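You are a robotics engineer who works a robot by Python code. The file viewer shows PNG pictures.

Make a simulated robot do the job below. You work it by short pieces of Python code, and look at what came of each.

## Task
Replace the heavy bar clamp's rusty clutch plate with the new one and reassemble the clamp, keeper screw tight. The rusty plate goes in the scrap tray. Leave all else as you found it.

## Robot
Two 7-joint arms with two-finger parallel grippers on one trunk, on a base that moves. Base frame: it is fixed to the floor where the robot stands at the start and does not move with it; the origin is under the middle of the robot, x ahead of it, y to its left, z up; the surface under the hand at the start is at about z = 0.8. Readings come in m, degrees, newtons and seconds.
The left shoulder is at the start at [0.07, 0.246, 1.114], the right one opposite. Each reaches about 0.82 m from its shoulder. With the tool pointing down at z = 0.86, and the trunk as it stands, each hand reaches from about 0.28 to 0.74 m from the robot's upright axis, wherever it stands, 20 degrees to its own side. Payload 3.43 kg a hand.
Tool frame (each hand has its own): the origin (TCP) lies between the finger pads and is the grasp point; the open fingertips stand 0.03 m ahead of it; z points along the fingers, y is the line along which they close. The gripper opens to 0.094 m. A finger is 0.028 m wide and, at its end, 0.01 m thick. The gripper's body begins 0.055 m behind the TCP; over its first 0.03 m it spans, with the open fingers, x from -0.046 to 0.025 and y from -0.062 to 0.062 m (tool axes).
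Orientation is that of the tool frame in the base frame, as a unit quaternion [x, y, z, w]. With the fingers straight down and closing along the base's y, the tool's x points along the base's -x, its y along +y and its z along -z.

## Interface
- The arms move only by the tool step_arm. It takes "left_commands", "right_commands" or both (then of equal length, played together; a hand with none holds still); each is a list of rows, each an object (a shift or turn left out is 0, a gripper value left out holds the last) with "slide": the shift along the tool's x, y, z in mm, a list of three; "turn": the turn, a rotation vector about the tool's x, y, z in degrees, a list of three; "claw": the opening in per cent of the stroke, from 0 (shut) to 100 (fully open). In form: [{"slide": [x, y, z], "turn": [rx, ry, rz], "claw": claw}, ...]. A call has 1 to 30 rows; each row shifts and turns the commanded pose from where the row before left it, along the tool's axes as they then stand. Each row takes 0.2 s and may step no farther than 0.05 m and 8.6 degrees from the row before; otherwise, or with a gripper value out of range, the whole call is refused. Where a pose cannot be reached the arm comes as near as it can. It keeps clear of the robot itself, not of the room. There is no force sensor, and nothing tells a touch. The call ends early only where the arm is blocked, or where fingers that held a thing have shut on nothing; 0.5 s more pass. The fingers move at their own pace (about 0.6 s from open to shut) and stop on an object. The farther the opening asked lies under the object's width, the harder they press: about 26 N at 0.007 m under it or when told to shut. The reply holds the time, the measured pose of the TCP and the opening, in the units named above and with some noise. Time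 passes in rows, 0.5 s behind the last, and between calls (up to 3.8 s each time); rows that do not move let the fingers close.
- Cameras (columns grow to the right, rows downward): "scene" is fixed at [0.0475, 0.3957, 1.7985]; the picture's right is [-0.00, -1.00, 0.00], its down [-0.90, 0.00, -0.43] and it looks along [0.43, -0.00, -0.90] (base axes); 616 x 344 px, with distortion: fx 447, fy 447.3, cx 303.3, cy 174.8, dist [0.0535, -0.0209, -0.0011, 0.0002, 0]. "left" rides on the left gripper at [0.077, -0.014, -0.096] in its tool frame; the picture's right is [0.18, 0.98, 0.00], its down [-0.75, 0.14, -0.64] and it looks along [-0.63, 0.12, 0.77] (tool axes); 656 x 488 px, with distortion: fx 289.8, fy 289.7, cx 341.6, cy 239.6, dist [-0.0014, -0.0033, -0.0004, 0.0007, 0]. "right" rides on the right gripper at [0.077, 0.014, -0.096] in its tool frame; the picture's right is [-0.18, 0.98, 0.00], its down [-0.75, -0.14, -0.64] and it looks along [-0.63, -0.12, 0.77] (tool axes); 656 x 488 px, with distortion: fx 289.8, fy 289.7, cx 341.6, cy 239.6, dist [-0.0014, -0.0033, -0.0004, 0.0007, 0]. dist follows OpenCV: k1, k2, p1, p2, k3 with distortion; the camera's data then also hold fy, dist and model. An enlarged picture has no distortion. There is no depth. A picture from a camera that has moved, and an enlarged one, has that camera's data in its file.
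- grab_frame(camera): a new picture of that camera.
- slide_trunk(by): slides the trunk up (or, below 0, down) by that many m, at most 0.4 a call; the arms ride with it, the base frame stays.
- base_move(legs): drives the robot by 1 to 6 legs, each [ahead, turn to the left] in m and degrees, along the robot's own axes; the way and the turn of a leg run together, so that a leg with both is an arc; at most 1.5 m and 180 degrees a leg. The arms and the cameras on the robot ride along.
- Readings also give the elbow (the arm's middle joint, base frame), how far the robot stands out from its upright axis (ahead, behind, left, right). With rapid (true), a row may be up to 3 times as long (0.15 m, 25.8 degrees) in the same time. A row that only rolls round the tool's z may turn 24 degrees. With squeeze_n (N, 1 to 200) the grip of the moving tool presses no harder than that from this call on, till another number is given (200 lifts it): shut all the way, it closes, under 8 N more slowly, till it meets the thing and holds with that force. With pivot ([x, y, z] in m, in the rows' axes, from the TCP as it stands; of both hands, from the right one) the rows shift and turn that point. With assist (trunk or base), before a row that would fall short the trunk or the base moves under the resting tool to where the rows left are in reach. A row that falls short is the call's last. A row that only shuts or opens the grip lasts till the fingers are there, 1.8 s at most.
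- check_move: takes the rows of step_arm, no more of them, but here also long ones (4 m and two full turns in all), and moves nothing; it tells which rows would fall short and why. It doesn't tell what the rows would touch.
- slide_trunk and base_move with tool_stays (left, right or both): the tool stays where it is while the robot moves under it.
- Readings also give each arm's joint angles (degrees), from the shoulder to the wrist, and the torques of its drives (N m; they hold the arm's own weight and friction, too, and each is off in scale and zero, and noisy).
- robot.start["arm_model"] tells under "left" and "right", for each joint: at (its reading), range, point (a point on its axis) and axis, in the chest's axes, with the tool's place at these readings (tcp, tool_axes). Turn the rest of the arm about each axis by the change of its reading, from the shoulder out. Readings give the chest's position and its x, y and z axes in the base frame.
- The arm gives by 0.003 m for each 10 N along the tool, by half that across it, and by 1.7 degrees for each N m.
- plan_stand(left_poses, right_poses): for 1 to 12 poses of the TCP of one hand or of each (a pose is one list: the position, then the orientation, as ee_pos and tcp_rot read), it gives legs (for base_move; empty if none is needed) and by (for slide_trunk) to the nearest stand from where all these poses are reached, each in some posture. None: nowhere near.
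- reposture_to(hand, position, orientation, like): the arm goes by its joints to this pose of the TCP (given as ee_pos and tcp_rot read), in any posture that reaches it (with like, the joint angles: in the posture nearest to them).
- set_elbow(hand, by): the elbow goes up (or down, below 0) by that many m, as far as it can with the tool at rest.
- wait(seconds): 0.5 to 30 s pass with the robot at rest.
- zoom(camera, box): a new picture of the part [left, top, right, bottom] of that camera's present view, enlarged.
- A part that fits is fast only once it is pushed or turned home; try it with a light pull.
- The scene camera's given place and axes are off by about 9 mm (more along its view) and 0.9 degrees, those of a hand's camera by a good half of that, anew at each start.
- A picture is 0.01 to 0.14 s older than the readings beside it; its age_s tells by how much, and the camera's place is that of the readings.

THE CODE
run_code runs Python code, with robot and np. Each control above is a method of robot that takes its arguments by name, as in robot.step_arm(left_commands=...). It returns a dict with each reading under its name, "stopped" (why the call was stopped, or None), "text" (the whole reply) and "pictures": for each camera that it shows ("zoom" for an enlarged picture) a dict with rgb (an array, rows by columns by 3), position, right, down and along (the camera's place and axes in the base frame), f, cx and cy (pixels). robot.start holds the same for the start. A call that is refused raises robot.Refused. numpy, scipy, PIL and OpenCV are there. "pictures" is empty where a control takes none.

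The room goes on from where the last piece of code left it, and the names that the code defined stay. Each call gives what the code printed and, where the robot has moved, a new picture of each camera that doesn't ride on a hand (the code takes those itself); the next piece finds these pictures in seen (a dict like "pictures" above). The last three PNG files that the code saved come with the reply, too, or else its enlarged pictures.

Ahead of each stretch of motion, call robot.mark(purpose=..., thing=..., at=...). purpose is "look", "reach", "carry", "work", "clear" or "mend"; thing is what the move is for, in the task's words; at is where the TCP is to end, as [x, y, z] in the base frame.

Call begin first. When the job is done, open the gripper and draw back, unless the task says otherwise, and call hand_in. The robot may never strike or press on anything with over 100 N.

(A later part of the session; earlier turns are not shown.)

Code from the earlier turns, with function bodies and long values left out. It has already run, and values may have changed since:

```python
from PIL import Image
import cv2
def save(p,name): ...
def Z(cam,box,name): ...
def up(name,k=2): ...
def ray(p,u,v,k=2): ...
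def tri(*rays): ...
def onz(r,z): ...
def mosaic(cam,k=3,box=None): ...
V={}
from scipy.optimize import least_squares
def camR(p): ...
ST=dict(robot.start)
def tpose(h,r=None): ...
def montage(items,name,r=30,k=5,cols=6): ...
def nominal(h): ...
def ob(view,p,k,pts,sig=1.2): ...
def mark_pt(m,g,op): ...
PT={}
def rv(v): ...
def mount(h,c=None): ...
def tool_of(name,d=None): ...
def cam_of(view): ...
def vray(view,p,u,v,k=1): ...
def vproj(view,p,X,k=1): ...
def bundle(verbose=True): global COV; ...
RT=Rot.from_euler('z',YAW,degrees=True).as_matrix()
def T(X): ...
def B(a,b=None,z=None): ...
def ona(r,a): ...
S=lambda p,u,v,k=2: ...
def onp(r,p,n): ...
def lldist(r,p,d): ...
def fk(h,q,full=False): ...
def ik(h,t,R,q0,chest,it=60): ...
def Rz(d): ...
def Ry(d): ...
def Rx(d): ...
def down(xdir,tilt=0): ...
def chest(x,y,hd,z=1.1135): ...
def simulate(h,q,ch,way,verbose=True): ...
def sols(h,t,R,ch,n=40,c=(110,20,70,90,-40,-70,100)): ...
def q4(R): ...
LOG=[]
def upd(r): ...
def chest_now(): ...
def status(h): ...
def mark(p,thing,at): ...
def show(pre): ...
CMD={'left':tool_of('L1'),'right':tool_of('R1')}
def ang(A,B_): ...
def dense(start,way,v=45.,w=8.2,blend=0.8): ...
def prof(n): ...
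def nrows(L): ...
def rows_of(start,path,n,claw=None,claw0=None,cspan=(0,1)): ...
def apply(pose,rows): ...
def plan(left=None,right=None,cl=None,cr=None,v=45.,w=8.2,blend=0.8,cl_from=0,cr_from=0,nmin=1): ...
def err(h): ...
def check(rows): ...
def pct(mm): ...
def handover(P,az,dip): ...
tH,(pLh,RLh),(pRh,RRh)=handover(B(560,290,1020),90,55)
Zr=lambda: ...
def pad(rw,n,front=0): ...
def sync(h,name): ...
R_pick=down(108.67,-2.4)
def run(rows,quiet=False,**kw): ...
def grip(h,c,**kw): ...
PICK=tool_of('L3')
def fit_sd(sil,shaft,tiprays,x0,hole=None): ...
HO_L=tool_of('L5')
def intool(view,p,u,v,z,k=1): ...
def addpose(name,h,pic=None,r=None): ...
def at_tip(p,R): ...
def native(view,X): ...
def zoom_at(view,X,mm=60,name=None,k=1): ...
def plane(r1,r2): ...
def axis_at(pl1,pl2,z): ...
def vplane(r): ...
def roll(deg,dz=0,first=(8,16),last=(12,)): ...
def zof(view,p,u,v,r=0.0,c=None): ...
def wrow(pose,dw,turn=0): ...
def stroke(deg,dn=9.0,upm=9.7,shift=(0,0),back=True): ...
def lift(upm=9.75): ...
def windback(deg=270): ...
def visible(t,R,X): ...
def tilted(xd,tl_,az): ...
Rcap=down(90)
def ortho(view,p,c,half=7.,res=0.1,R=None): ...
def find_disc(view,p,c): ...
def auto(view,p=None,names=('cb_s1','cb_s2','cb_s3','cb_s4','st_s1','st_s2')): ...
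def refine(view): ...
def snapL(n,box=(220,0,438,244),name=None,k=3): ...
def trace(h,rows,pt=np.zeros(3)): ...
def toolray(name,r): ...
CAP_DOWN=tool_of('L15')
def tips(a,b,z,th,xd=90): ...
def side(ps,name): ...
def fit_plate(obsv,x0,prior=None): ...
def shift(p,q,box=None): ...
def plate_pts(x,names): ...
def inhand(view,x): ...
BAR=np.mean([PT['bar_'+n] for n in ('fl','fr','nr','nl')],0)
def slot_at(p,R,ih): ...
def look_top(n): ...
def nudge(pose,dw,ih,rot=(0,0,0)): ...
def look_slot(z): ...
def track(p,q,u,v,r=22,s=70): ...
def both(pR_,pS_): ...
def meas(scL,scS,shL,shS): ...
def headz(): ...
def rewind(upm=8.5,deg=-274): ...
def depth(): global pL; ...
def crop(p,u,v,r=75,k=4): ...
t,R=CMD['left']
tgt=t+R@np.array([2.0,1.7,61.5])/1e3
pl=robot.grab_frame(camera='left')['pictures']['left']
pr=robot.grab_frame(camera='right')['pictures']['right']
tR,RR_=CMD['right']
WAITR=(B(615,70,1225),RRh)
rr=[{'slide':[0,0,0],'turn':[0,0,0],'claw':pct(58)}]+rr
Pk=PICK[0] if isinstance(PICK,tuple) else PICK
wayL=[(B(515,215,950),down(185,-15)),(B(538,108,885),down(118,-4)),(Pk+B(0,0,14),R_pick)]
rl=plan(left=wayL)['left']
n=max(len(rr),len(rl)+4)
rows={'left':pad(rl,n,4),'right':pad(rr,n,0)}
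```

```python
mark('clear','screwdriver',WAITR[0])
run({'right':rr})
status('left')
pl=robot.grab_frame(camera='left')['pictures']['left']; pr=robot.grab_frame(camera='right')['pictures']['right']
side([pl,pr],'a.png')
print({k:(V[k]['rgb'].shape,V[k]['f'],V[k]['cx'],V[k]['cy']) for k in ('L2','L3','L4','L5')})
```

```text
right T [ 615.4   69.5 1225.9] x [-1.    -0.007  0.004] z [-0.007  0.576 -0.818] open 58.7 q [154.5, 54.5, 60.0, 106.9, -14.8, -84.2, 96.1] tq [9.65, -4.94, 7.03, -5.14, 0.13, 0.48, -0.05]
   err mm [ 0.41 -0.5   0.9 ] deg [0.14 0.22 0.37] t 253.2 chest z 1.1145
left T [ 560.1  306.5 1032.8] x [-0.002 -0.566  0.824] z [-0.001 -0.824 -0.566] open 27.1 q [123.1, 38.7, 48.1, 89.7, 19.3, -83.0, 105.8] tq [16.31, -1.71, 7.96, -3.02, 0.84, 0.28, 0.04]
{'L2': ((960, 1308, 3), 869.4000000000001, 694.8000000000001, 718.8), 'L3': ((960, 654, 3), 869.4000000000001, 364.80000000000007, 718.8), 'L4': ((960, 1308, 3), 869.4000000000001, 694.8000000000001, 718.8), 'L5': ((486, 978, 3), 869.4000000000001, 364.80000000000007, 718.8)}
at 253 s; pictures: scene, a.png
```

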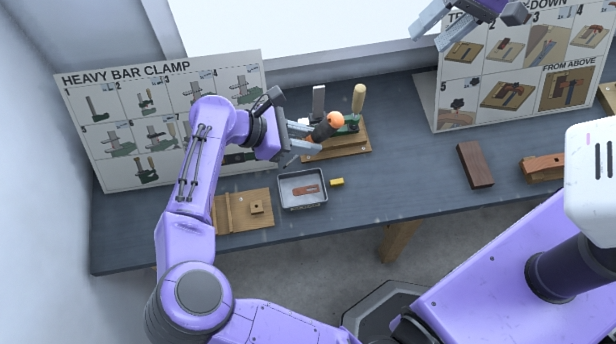

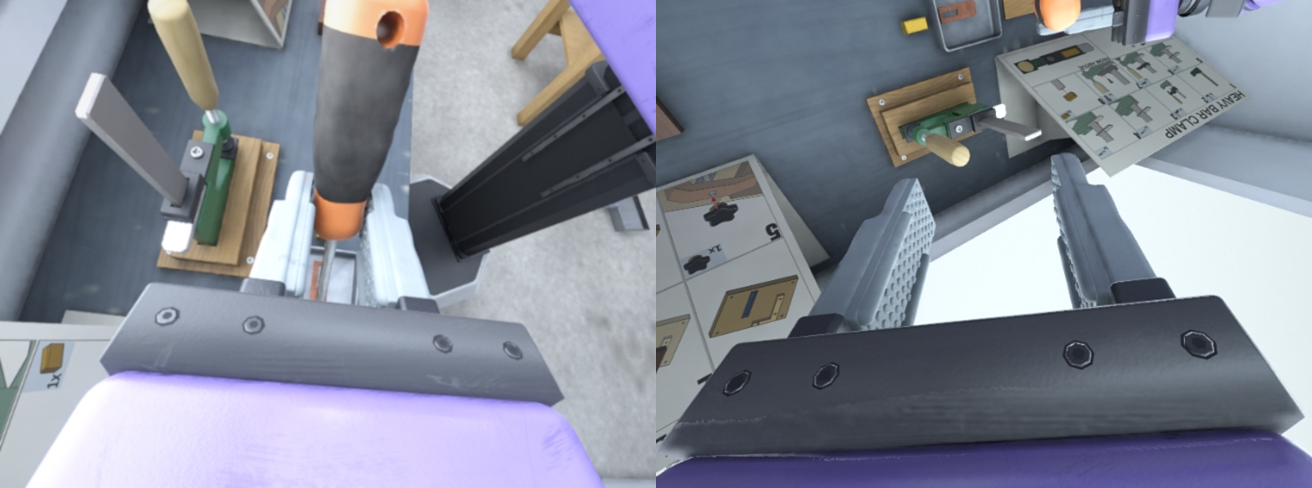

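```python
snapL('L63',box=(0,0,546,324))
p=V['L63']; q=V['L4']
print(p['rgb'].shape,p['cx'],p['cy'])
dx=int(round(p['cx']-q['cx']))
side([q['rgb'][:, 450:1050],p['rgb'][:, 450+dx:1050+dx]],'a.png')
im=p['rgb'].copy()
pts={n:vproj('L63',p,PT[n]) for n in ('bar_fl','bar_fr','bar_nr','bar_nl','scr')}
print(pts)
u,v=np.mean([pts[n] for n in ('bar_fl','bar_fr','bar_nr','bar_nl')],0).astype(int)
c=cv2.resize(im[v-90:v+90,u-90:u+90],None,fx=5,fy=5,interpolation=cv2.INTER_CUBIC)
for n,(a,b) in pts.items():
    cv2.circle(c,(int((a-(u-90)+.5)*5),int((b-(v-90)+.5)*5)),4,(255,0,0),-1)
Image.fromarray(c).save('b.png')
```

```text
L63 ['cb_s1'] 0.7 TCP [ 559.44  307.44 1032.77] err [ 1.25  0.9  -1.3 ] [-0.32  0.03 -0.08]
(972, 1638, 3) 1024.8000000000002 718.8
{'bar_fl': array([221.9248, 335.672 ]), 'bar_fr': array([270.9013, 220.9297]), 'bar_nr': array([300.6236, 226.2697]), 'bar_nl': array([254.2956, 338.5975]), 'scr': array([585.3985, 454.7186])}
at 253 s; pictures: a.png, b.png
```

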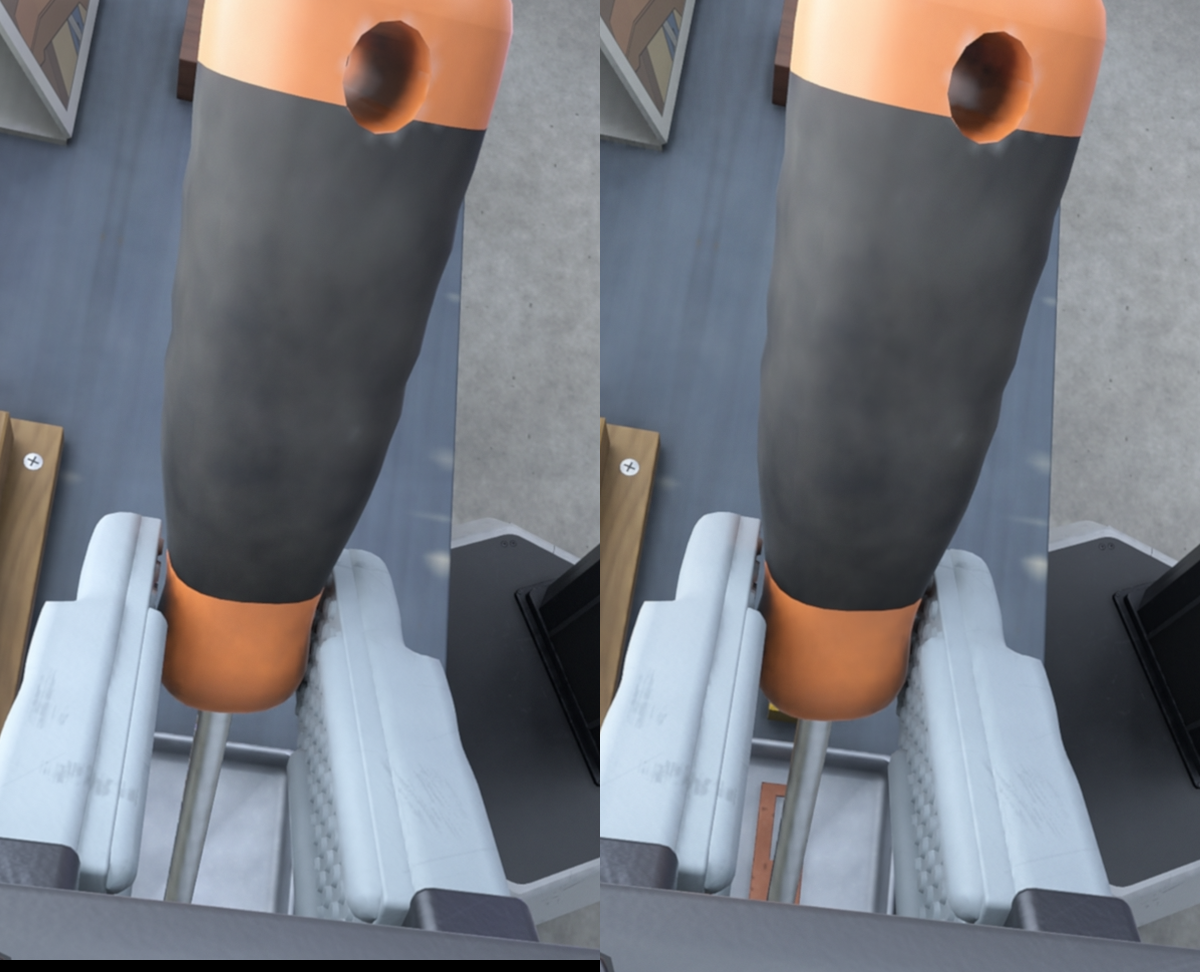

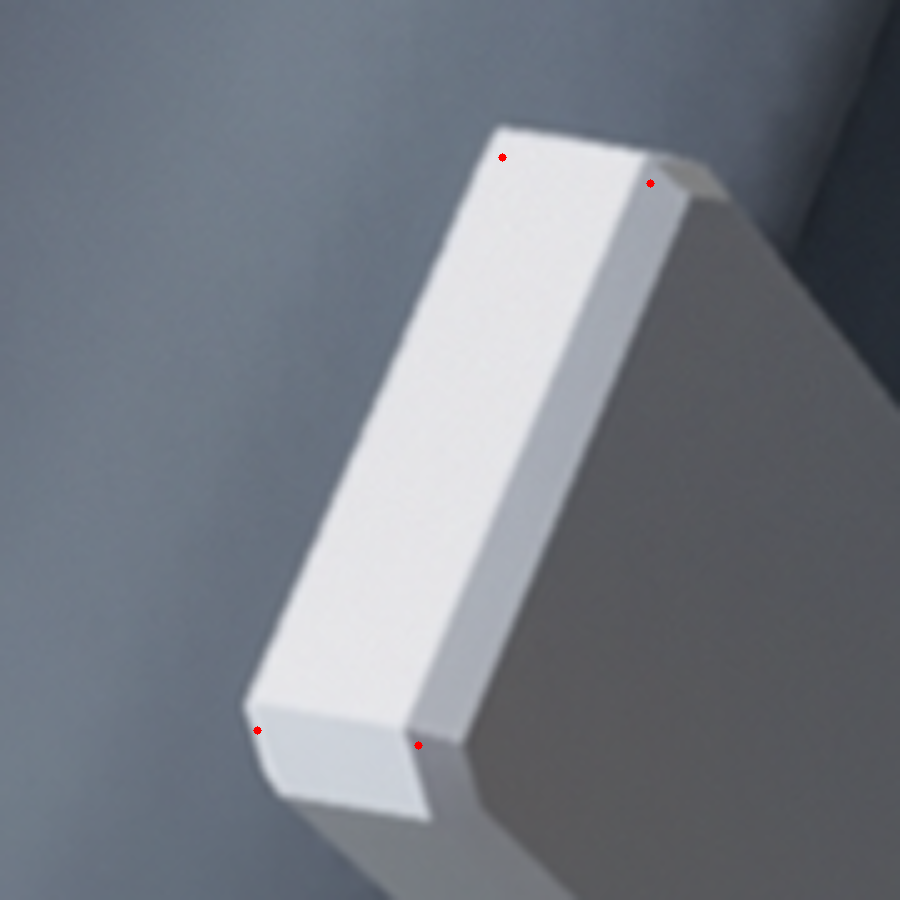

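```python
PLACE=Pk+B(0,0,-0.3)
wayL=[(B(515,215,950),down(185,-15)),(B(538,108,885),down(118,-4)),(Pk+B(0,0,16),R_pick,30),(PLACE,R_pick,8)]
rows=plan(left=wayL); trace('left',rows); check(rows)
mark('carry','screwdriver',PLACE)
run(rows,assist='trunk')
snapL('L64',box=(110,0,546,324),name='a.png')
```

```text
[[557, 303, 1031], [554, 297, 1025], [550, 289, 1018], [546, 281, 1010], [542, 273, 1003], [538, 264, 995], [535, 256, 988], [531, 248, 981], [527, 240, 973], [523, 232, 966], [519, 224, 958], [516, 216, 951], [517, 204, 943], [520, 191, 935], [523, 178, 927], [526, 165, 920], [529, 152, 912], [531, 139, 904], [534, 126, 896], [537, 113, 888], [539, 96, 873], [542, 76, 853], [542, 71, 842], [542, 71, 836], [542, 71, 833]]
25 rows: every row is in reach
left T [541.5  72.6 832.5] x [-0.319  0.947  0.046] z [-0.015  0.043 -0.999] open 27.1 q [97.1, -5.1, 69.4, 89.5, -57.9, -84.9, 20.3] tq [14.81, 0.92, 7.73, -1.28, -0.05, 0.13, 0.03]
   err mm [-0.5   1.25 -0.35] deg [ 0.19  0.12 -0.07] t 258.5 chest z 1.1145
L64 [] 0.0 TCP [542.67  71.41 832.52] err [ 0.63  0.06 -0.33] [ 0.21  0.1  -0.08]
at 258 s; pictures: scene, a.png
```

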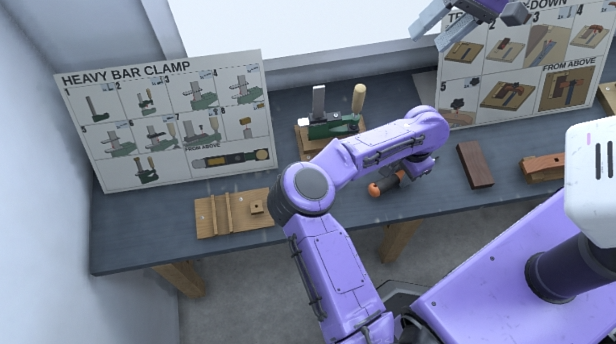

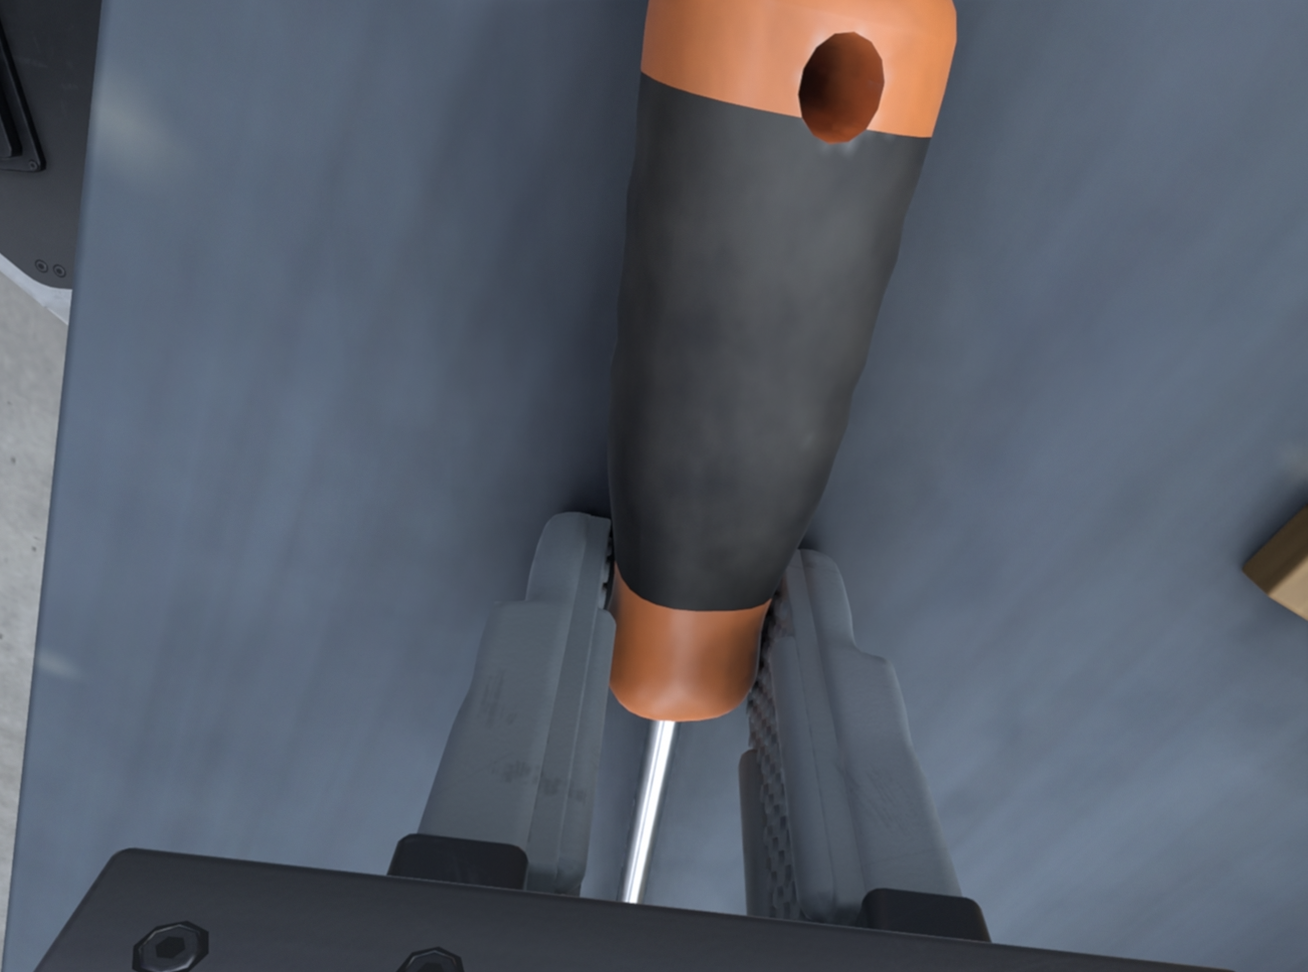

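```python
mark('clear','screwdriver',CMD['left'][0])
run({'left':[dict(Zr(),claw=pct(32)),dict(Zr(),claw=pct(44))]})
snapL('L65',box=(110,0,546,324),name='a.png')
print('elbow',T(np.array(ST['left_elbow'])).round(0))
for i,l in enumerate(LOG):
    if 20<i<40: print(i,l['t'],'L',T(np.array(l['left_ee_pos'])).round(1),round(l['left_opening']*1e3,1),l['left_joint angles'],'elb',T(np.array(l['left_elbow'])).round(0))
```

```text
left T [541.5  72.5 832.2] x [-0.314  0.949  0.036] z [-0.013  0.033 -0.999] open 44.0 q [96.9, -4.8, 69.5, 89.6, -58.0, -84.6, 19.8] tq [14.26, 2.05, 8.05, -0.89, -0.04, 0.06, 0.03]
   err mm [-0.52  1.15 -0.65] deg [-0.37  0.01 -0.33] t 259.2 chest z 1.1145
L65 [] 0.0 TCP [542.46  72.08 832.91] err [0.42 0.74 0.05] [-0.36  0.12 -0.22]
elbow [ 395.  345. 1139.]
21 65.9 L [ 560.1  355.5 1068.6] 45.4 [137.0, 27.0, 24.5, 82.4, 45.9, -97.3, 97.4] elb [ 246.  465. 1288.]
22 69.7 L [ 559.   355.4 1068.5] 45.4 [136.9, 27.0, 24.5, 82.4, 45.9, -97.2, 97.3] elb [ 246.  465. 1288.]
23 73.0 L [ 559.5  355.7 1068.1] 45.4 [136.9, 27.0, 24.5, 82.4, 45.9, -97.2, 97.3] elb [ 246.  465. 1288.]
24 76.7 L [ 559.2  355.6 1068.3] 45.4 [136.9, 27.0, 24.5, 82.4, 45.9, -97.2, 97.3] elb [ 246.  465. 1288.]
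25 77.5 L [ 559.4  355.7 1068.3] 45.4 [136.9, 27.0, 24.5, 82.4, 45.9, -97.2, 97.3] elb [ 246.  465. 1288.]
26 82.9 L [ 680.4  255.6 1076.4] 45.4 [112.0, 2.0, 79.8, 51.7, -26.4, -119.5, -25.1] elb [ 368.  365. 1218.]
27 84.1 L [ 681.4  252.6 1052.2] 13.4 [110.4, 3.4, 78.8, 55.7, -30.0, -114.4, -26.0] elb [ 369.  378. 1212.]
28 85.5 L [ 680.1  253.3 1060.6] 13.2 [111.1, 3.1, 78.8, 54.6, -28.7, -115.6, -25.9] elb [ 367.  371. 1212.]
29 88.5 L [556.2 227.9 835.2] 13.2 [94.8, 21.4, 70.4, 99.1, -64.0, -84.9, -13.4] elb [ 334.  459. 1127.]
30 89.2 L [554.9 227.3 832.6] 34.3 [94.8, 21.5, 70.2, 99.4, -64.2, -84.7, -13.3] elb [ 330.  460. 1126.]
31 92.3 L [680.7 274.9 939.5] 34.3 [89.0, 17.0, 88.2, 56.6, -26.7, -95.4, -50.5] elb [ 350.  441. 1108.]
32 92.9 L [680.9 275.2 939. ] 22.6 [88.8, 16.9, 88.3, 56.2, -26.2, -95.6, -50.8] elb [ 352.  442. 1106.]
33 94.4 L [680.  274.3 945.8] 22.6 [89.6, 17.2, 88.3, 56.7, -25.6, -96.0, -50.1] elb [ 350.  440. 1114.]
34 99.0 L [561.2 544.8 849.3] 22.6 [78.2, 39.3, 91.9, 44.1, -22.0, -113.2, -75.2] elb [ 262.  518. 1065.]
35 99.6 L [562.8 545.3 846.2] 29.4 [78.1, 39.7, 91.7, 45.0, -22.8, -112.2, -75.5] elb [ 262.  516. 1064.]
36 103.4 L [681.9 305.2 932. ] 29.4 [95.7, 14.0, 81.5, 60.2, -41.5, -99.9, -39.4] elb [ 358.  427. 1136.]
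37 104.4 L [681.3 304.9 933.6] 19.0 [95.8, 14.1, 81.5, 60.3, -41.5, -100.0, -39.4] elb [ 360.  432. 1135.]
38 105.5 L [681.  304.3 938.3] 19.0 [95.1, 14.0, 83.4, 59.9, -42.1, -101.6, -38.5] elb [ 357.  427. 1135.]
39 107.0 L [682.6 303.1 932.2] 23.4 [94.6, 13.8, 83.1, 59.8, -42.6, -100.9, -38.9] elb [ 358.  426. 1132.]
at 259 s; pictures: scene, a.png
```

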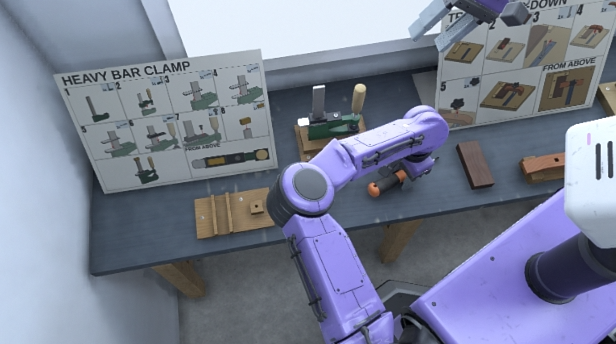

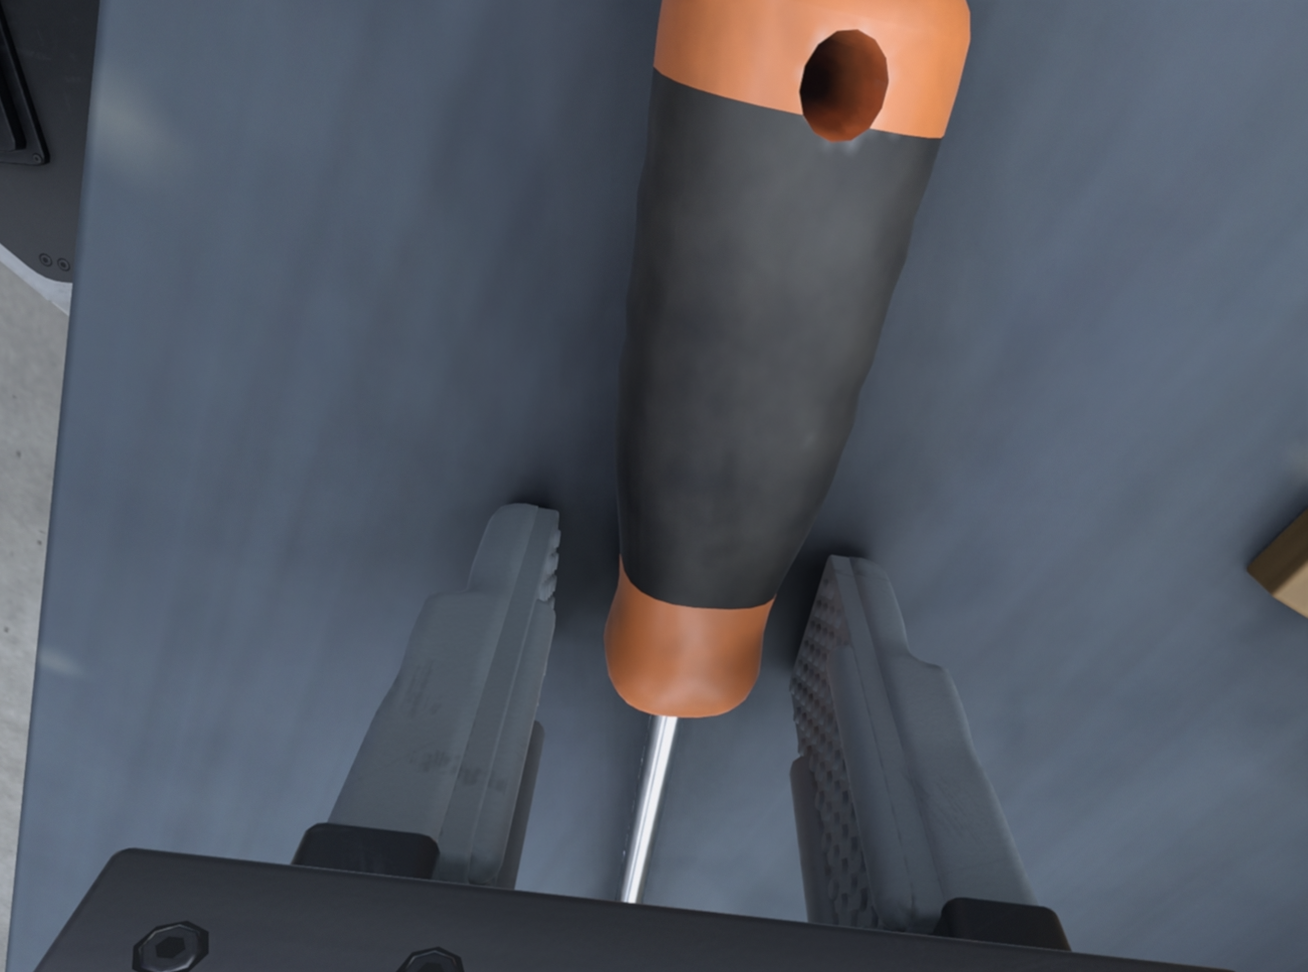

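```python
CD=CAP_DOWN[0] if isinstance(CAP_DOWN,tuple) else CAP_DOWN
print(T(CD))
t0,R0=CMD['left']
way=[(t0+B(-2,7,52),R0,30),(B(549,170,890),down(97)),(CD+B(0,0,24),Rcap,30)]
rows=plan(left=way); trace('left',rows,np.array([0,0,.03])); check(rows)
for r_ in rows['left'][4:]: r_['claw']=pct(34)
mark('reach','end cap',CD)
run(rows,assist='trunk')
snapL('L66',name='a.png')
print({k:(V[k]['rgb'].shape,V[k]['f'],V[k]['cx'],V[k]['cy'],T(tool_of(k)[0]).round(1)) for k in ('L12','L13','L14','L15','L16','L66')})
```

```text
[555.5632 227.4763 834.0777]
[[541, 74, 814], [540, 77, 836], [541, 94, 855], [545, 135, 858], [549, 173, 857], [552, 198, 844], [554, 218, 834], [556, 227, 828]]
8 rows: every row is in reach
left T [556.2 228.4 856.6] x [ 0.005  1.    -0.   ] z [ 0.003 -0.    -1.   ] open 33.5 q [96.1, 22.4, 72.8, 100.1, -61.1, -88.5, -12.5] tq [16.0, 1.08, 7.95, -0.7, -0.09, 0.08, -0.03]
   err mm [ 0.64  0.92 -1.48] deg [-0.02 -0.16 -0.3 ] t 261.3 chest z 1.114
L66 [] 0.0 TCP [555.98 228.36 857.12] err [ 0.42  0.89 -0.95] [ 0.02 -0.13 -0.23]
{'L12': ((960, 1308, 3), 869.4000000000001, 694.8000000000001, 718.8, array([ 681.2,  255.5, 1076.9])), 'L13': ((732, 654, 3), 869.4000000000001, 364.80000000000007, 718.8, array([ 681.3,  252.3, 1052.1])), 'L14': ((732, 654, 3), 869.4000000000001, 364.80000000000007, 718.8, array([ 681.1,  252.9, 1060.4])), 'L15': ((960, 1308, 3), 869.4000000000001, 364.80000000000007, 718.8, array([555.6, 227.5, 834.1])), 'L16': ((960, 1050, 3), 869.4000000000001, 514.8000000000001, 718.8, array([681. , 275.3, 939.9])), 'L66': ((732, 654, 3), 869.4000000000001, 364.80000000000007, 718.8, array([556. , 228.4, 857.1]))}
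at 261 s; pictures: scene, a.png
```

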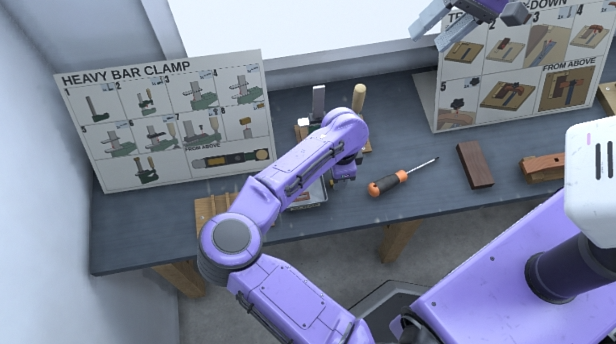

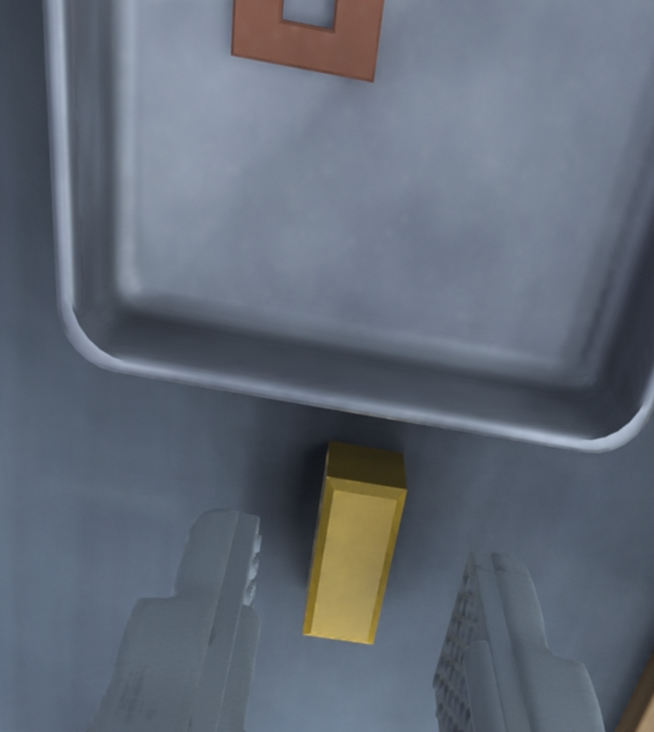

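```python
p=V['L66']
for n in ('cap_bnr','cap_bnl','cap_tnr','cap_tnl','cap_tfr','cap_tfl'):
    t13,R13=tool_of('L13'); print(n,T(PT[n]).round(2),((PT[n]-t13)@R13*1e3).round(2))
c=cv2.resize(p['rgb'][420:670,270:440],None,fx=4,fy=4,interpolation=cv2.INTER_CUBIC); Image.fromarray(c).save('a.png')
side([V['L13']['rgb'],V['L15']['rgb'][:732,:654]],'b.png')
```

```text
cap_bnr [ 674.03  237.22 1018.75] [-15.04  -7.34  33.35]
cap_bnl [ 673.9   270.16 1018.83] [17.9  -7.43 33.28]
cap_tnr [ 673.86  237.2  1034.56] [-15.05  -7.46  17.54]
cap_tnl [ 673.95  270.15 1034.48] [17.9  -7.33 17.64]
cap_tfr [ 687.85  237.23 1034.6 ] [-15.04   6.53  17.54]
cap_tfl [ 687.98  270.29 1034.42] [18.03  6.7  17.74]
at 261 s; pictures: a.png, b.png
```

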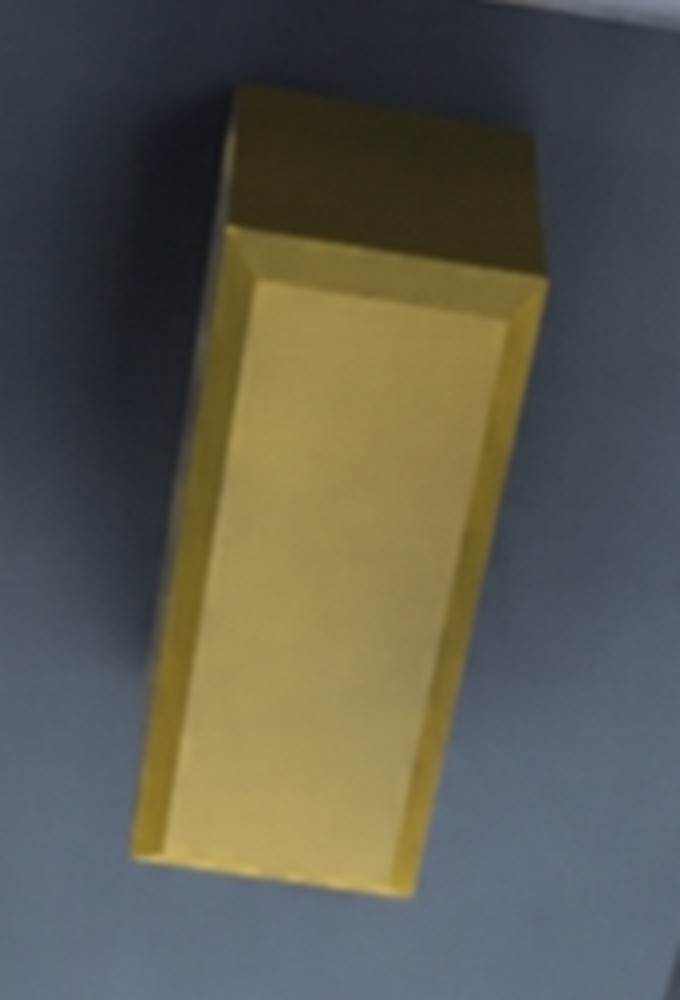

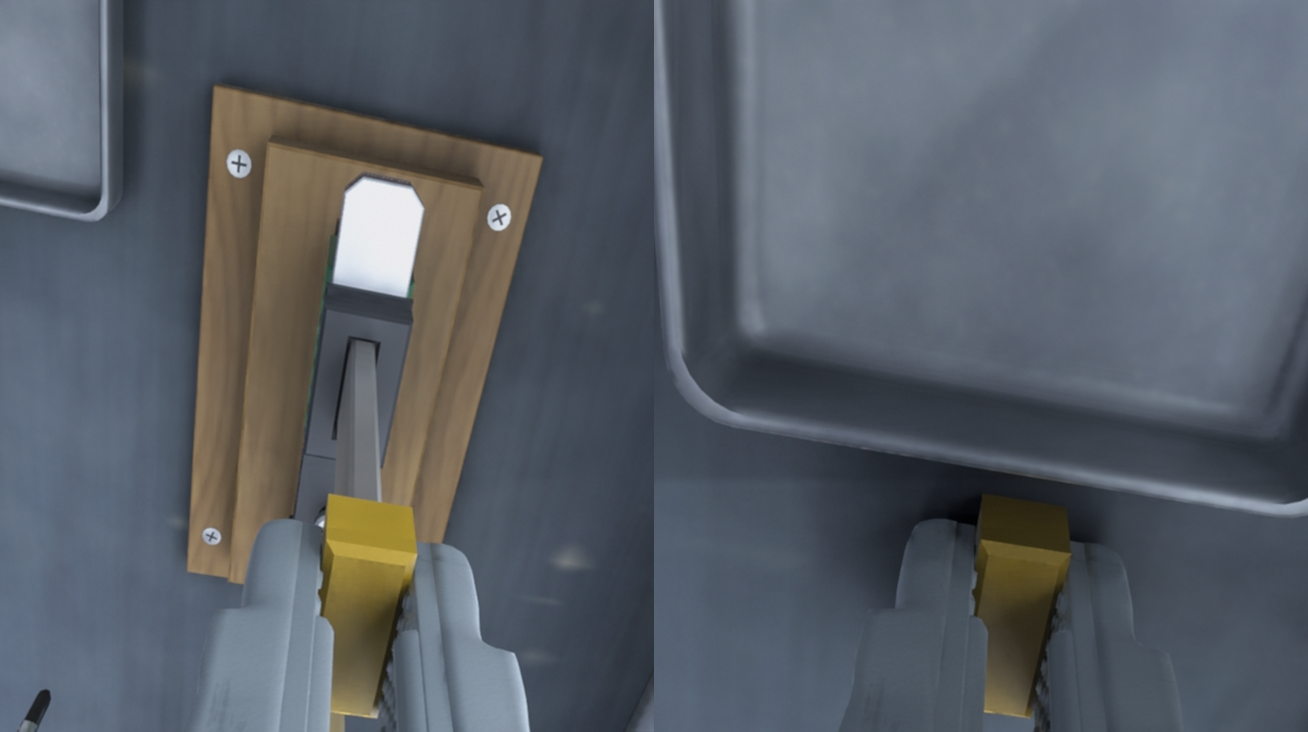

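```python
CAPM={'bnl':(16.5,-7,0),'bfl':(16.5,7,0),'tnl':(16.5,-7,-15.75),'tfl':(16.5,7,-15.75),'tnr':(-16.5,-7,-15.75),'tfr':(-16.5,7,-15.75),'bnr':(-16.5,-7,0),'bfr':(-16.5,7,0)}
def fitcap(view,p,px,tilt_sig=0.3):
    t,R=tool_of(view)
    def g(x):
        Rc=rv(np.radians(x[3:])); r=[]
        for n,uv in px.items(): r+=list(vproj(view,p,t+R@(x[:3]+Rc@np.array(CAPM[n]))/1e3)-uv)
        return np.r_[np.array(r)/0.5,x[3:5]/tilt_sig]
    s=least_squares(g,[0,0,40,0,0,0]); return s.x,s.cost
uc=lambda u,v,l,t,k: np.array([(u+.5)/k-.5+l,(v+.5)/k-.5+t])
px={n:uc(*uv,270,420,4) for n,uv in dict(bnl=(238,87),bfl=(534,132),tnl=(227,227),tfl=(549,277),tnr=(132,858),tfr=(415,898)).items()}
x,c=fitcap('L66',p,px); print(x.round(2),c)
t66,R66=tool_of('L66'); print('cap bottom centre',T(t66+R66@x[:3]/1e3).round(2))
print([T(onz(vray('L66',p,*uv),0.8007+(0.01575 if n[0]=='t' else 0))).round(1) for n,uv in px.items()])
```

```text
[ 0.96 -0.43 56.47  0.04 -0.23 -0.38] 2.136203063012129
cap bottom centre [555.68 229.34 800.65]
[array([548.7, 245.7, 800.7]), array([562.6, 245.9, 800.7]), array([548.6, 245.9, 816.4]), array([562.7, 246. , 816.4]), array([548.7, 212.9, 816.4]), array([562.7, 212.9, 816.4])]
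at 261 s; pictures: none, as the robot has not moved
```

```python
rows={'left':[{'slide':[0.9,0,17],'turn':[0,0,-0.3]},{'slide':[0,0,6.2],'turn':[0,0,0]},dict(Zr(),claw=0)]}
mark('reach','end cap',apply(CMD['left'],rows['left'])[0])
run(rows)
snapL('L67')
p=V['L67']
c=cv2.resize(p['rgb'][480:730,290:460],None,fx=4,fy=4,interpolation=cv2.INTER_CUBIC); Image.fromarray(c).save('a.png')
```

```text
left T [556.6 227.8 833.1] x [-0.009  1.     0.   ] z [ 0.  0. -1.] open 13.3 q [92.7, 21.8, 72.3, 98.7, -64.7, -86.9, -12.5] tq [16.45, 0.08, 8.23, 0.41, -0.1, 0.07, 0.0]
   err mm [ 1.03 -0.57 -1.78] deg [ 0.   -0.    0.22] t 262.6 chest z 1.117
L67 [] 0.0 TCP [556.92 227.82 833.46] err [ 1.36 -0.56 -1.42] [ 0.04 -0.03  0.25]
at 263 s; pictures: scene, a.png
```

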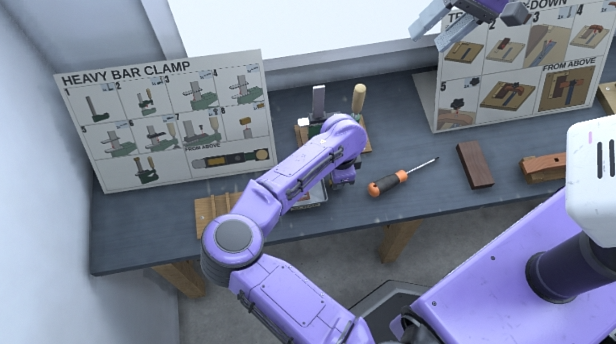

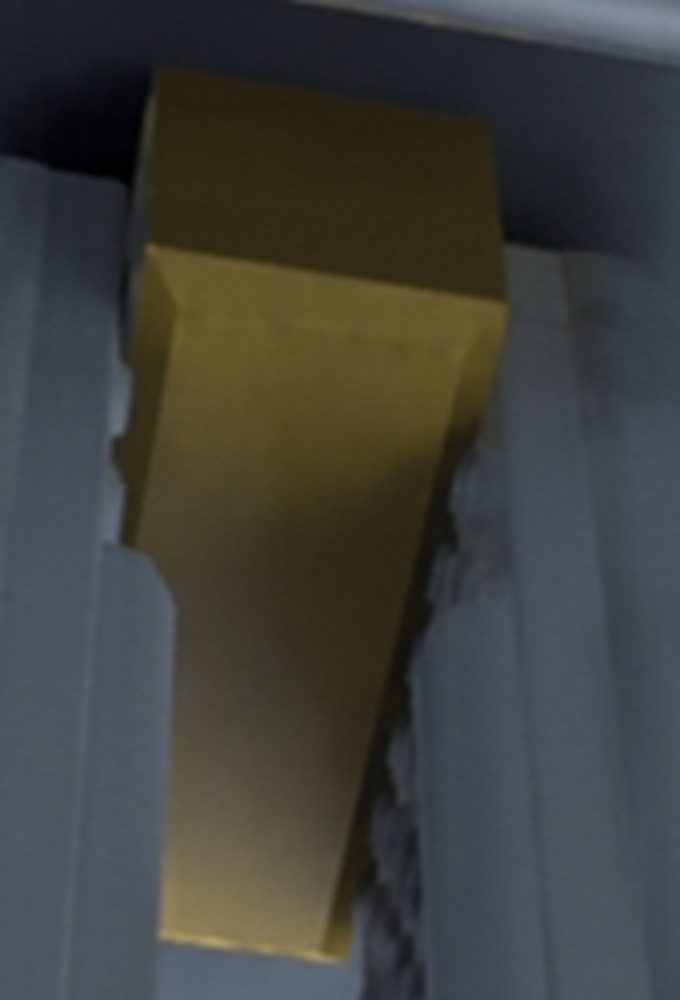

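```python
px={n:uc(*uv,290,480,4) for n,uv in dict(bnl=(157,67),bfl=(487,119),tnl=(146,243),tfl=(507,303),tfr=(346,962)).items()}
xc,c=fitcap('L67',V['L67'],px); print(xc.round(2),c)
CAPC=np.mean([PT[n] for n in ('cap_tnr','cap_tnl','cap_tfr','cap_tfl')],0); print('orig cap centre',T(CAPC).round(2),'bar',T(BAR).round(2))
d=(PT['cap_tnl']+PT['cap_tfl']-PT['cap_tnr']-PT['cap_tfr']); print('cap dir',np.degrees(np.arctan2(T(d)[1],T(d)[0])))
d=(PT['bar_nl']+PT['bar_fl']-PT['bar_nr']-PT['bar_fr']); print('bar dir',np.degrees(np.arctan2(T(d)[1],T(d)[0])))
IHC=xc[:3]/1e3
HOV=B(681.1,253.85,1029.65+4.5)-Rcap@IHC-B(0.7,0,-1)
way=[(B(562,230,900),Rcap),(B(612,243,1040),Rcap),(B(660,251,1082),Rcap,35),(HOV,Rcap,18)]
rows=plan(left=way); trace('left',rows,IHC); check(rows); print(T(HOV))
```

```text
[ 1.04 -0.   33.18  0.05 -0.54  0.23] 3.8014664884319527
orig cap centre [ 680.91  253.72 1034.51] bar [ 681.24  253.98 1029.64]
cap dir 89.80856859829841
bar dir 89.83061622747967
[[557, 230, 819], [561, 231, 853], [572, 234, 894], [586, 237, 934], [600, 241, 974], [617, 245, 1010], [641, 249, 1032], [663, 252, 1045], [675, 253, 1039], [680, 254, 1035]]
10 rows: every row is in reach
[ 680.4005  252.807  1068.331 ]
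at 263 s; pictures: scene
```

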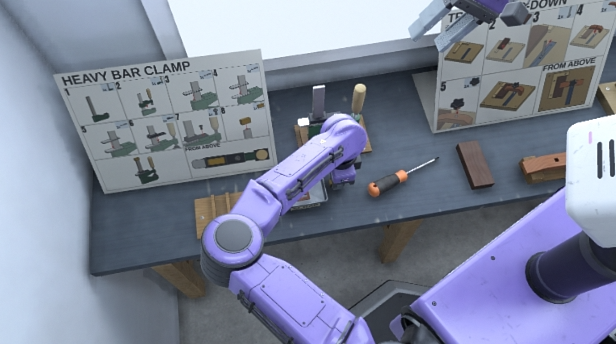

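```python
HOV=B(681.1,253.85,1029.65+5)-Rcap@IHC-B(0.7,0,-1)
way=[(B(562,230,900),Rcap),(B(612,243,1040),Rcap),(B(672,252,1088),Rcap,35),(HOV,Rcap,12)]
rows=plan(left=way); trace('left',rows,IHC); check(rows)
mark('carry','end cap',B(681.1,252.8,1052.0))
run(rows)
upd(robot.wait(seconds=0.5))
snapL('L68',name='a.png')
pz=robot.grab_frame(camera='right')['pictures']['right']
V['R68']=mosaic('right',k=3,box=(200,0,418,244)); addpose('R68','right',V['R68']); print(auto('R68'),refine('R68'))
pr=zoom_at('R68',BAR+B(0,0,3),70,'b.png')
```

```text
[[557, 230, 818], [561, 231, 852], [571, 233, 892], [585, 237, 931], [599, 241, 970], [615, 244, 1006], [639, 248, 1028], [663, 252, 1048], [675, 253, 1048], [679, 254, 1040], [680, 254, 1036]]
11 rows: every row is in reach
left T [ 680.9  254.9 1068.8] x [ 0.005  1.    -0.003] z [ 0.003 -0.003 -1.   ] open 13.3 q [111.1, 3.0, 80.4, 53.8, -28.4, -117.7, -25.2] tq [18.65, 2.22, 6.17, -2.9, -0.11, 0.06, -0.02]
   err mm [ 0.48  2.06 -0.03] deg [-0.18 -0.15 -0.3 ] t 265.4 chest z 1.1133
L68 ['cb_s1', 'cb_s2', 'cb_s3'] 1.3 TCP [ 681.1   254.09 1068.51] err [ 0.7   1.29 -0.32] [-0.21 -0.12 -0.04]
['cb_s1', 'cb_s2', 'cb_s4'] 1.9
at 266 s; pictures: scene, a.png, b.png
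```

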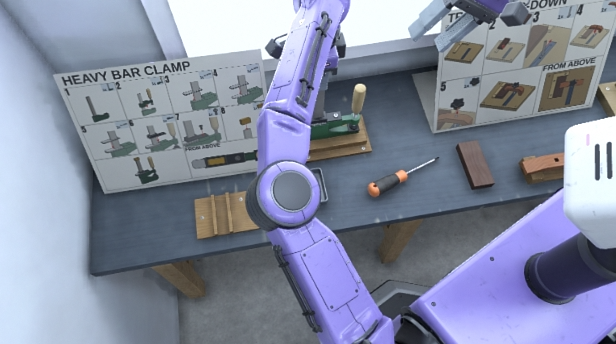

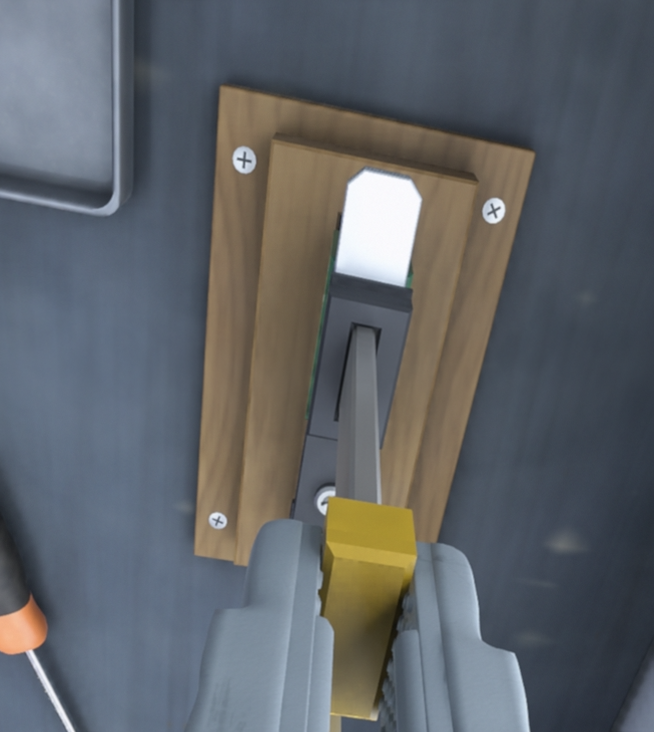

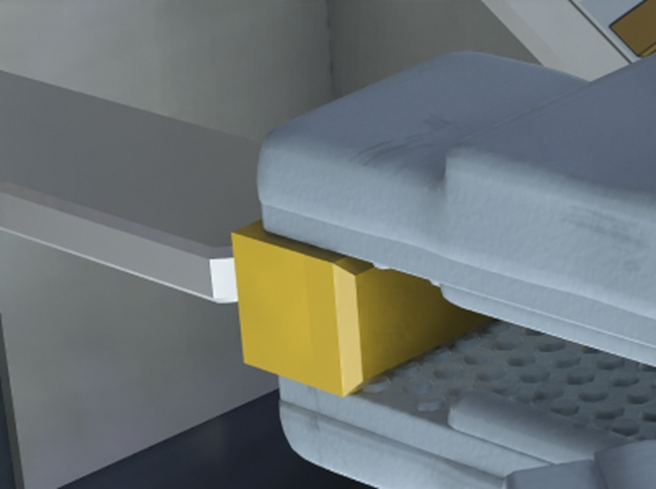

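```python
t68,R68=tool_of('L68')
capw=lambda t,R,x=xc:{n:t+R@(x[:3]+rv(np.radians(x[3:]))@np.array(m))/1e3 for n,m in CAPM.items()}
cw=capw(t68,R68); print('cap bottom centre (left cam)',T(t68+R68@IHC).round(2))
pr=zoom_at('R68',BAR+B(0,-14,3),40)
k=2; im=cv2.resize(pr['rgb'],None,fx=k,fy=k,interpolation=cv2.INTER_CUBIC)
for n,X in list(cw.items())+[(n,PT[n]) for n in ('bar_nr','bar_fr')]:
    u,v=vproj('R68',pr,X,k); print(n,T(X).round(2),round(u),round(v)); cv2.circle(im,(int(round(u)),int(round(v))),3,(255,0,0),-1)
Image.fromarray(im).save('a.png')
pl=zoom_at('L68',t68+R68@np.array([.019,0,.033]),36)
im=cv2.resize(pl['rgb'],None,fx=k,fy=k,interpolation=cv2.INTER_CUBIC)
for n,X in cw.items():
    u,v=vproj('L68',pl,X,k); print(n,round(u),round(v)); cv2.circle(im,(int(round(u)),int(round(v))),3,(255,0,0),-1)
for z in range(0,60,4):
    for da,db in ((-3,11.7),(-2,12.7),(2,12.7),(3,11.7),(-3,-11.7)):
        u,v=vproj('L68',pl,BAR+B(da,db,-z),k); cv2.circle(im,(int(round(u)),int(round(v))),2,(0,255,0),-1)
Image.fromarray(im).save('b.png')
```

```text
cap bottom centre (left cam) [ 681.17  255.02 1035.32]
bnl [ 674.25  271.55 1035.1 ] 1266 68
bfl [ 688.25  271.48 1035.12] 1285 404
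tnl [ 674.23  271.75 1050.85] 1542 136
tfl [ 688.23  271.69 1050.87] 1555 481
tnr [ 674.07  238.76 1051.28] 916 424
tfr [ 688.07  238.69 1051.3 ] 945 774
bnr [ 674.09  238.55 1035.53] 650 344
bfr [ 688.09  238.49 1035.55] 685 685
bar_nr [ 679.08  243.22 1029.6 ] 659 397
bar_fr [ 683.33  243.31 1029.69] 673 498
bnl 407 493
bfl 903 576
tnl 389 764
tfl 931 851
tnr 219 1770
tfr 690 1835
bnr 247 1458
bfr 683 1522
at 266 s; pictures: a.png, b.png
```

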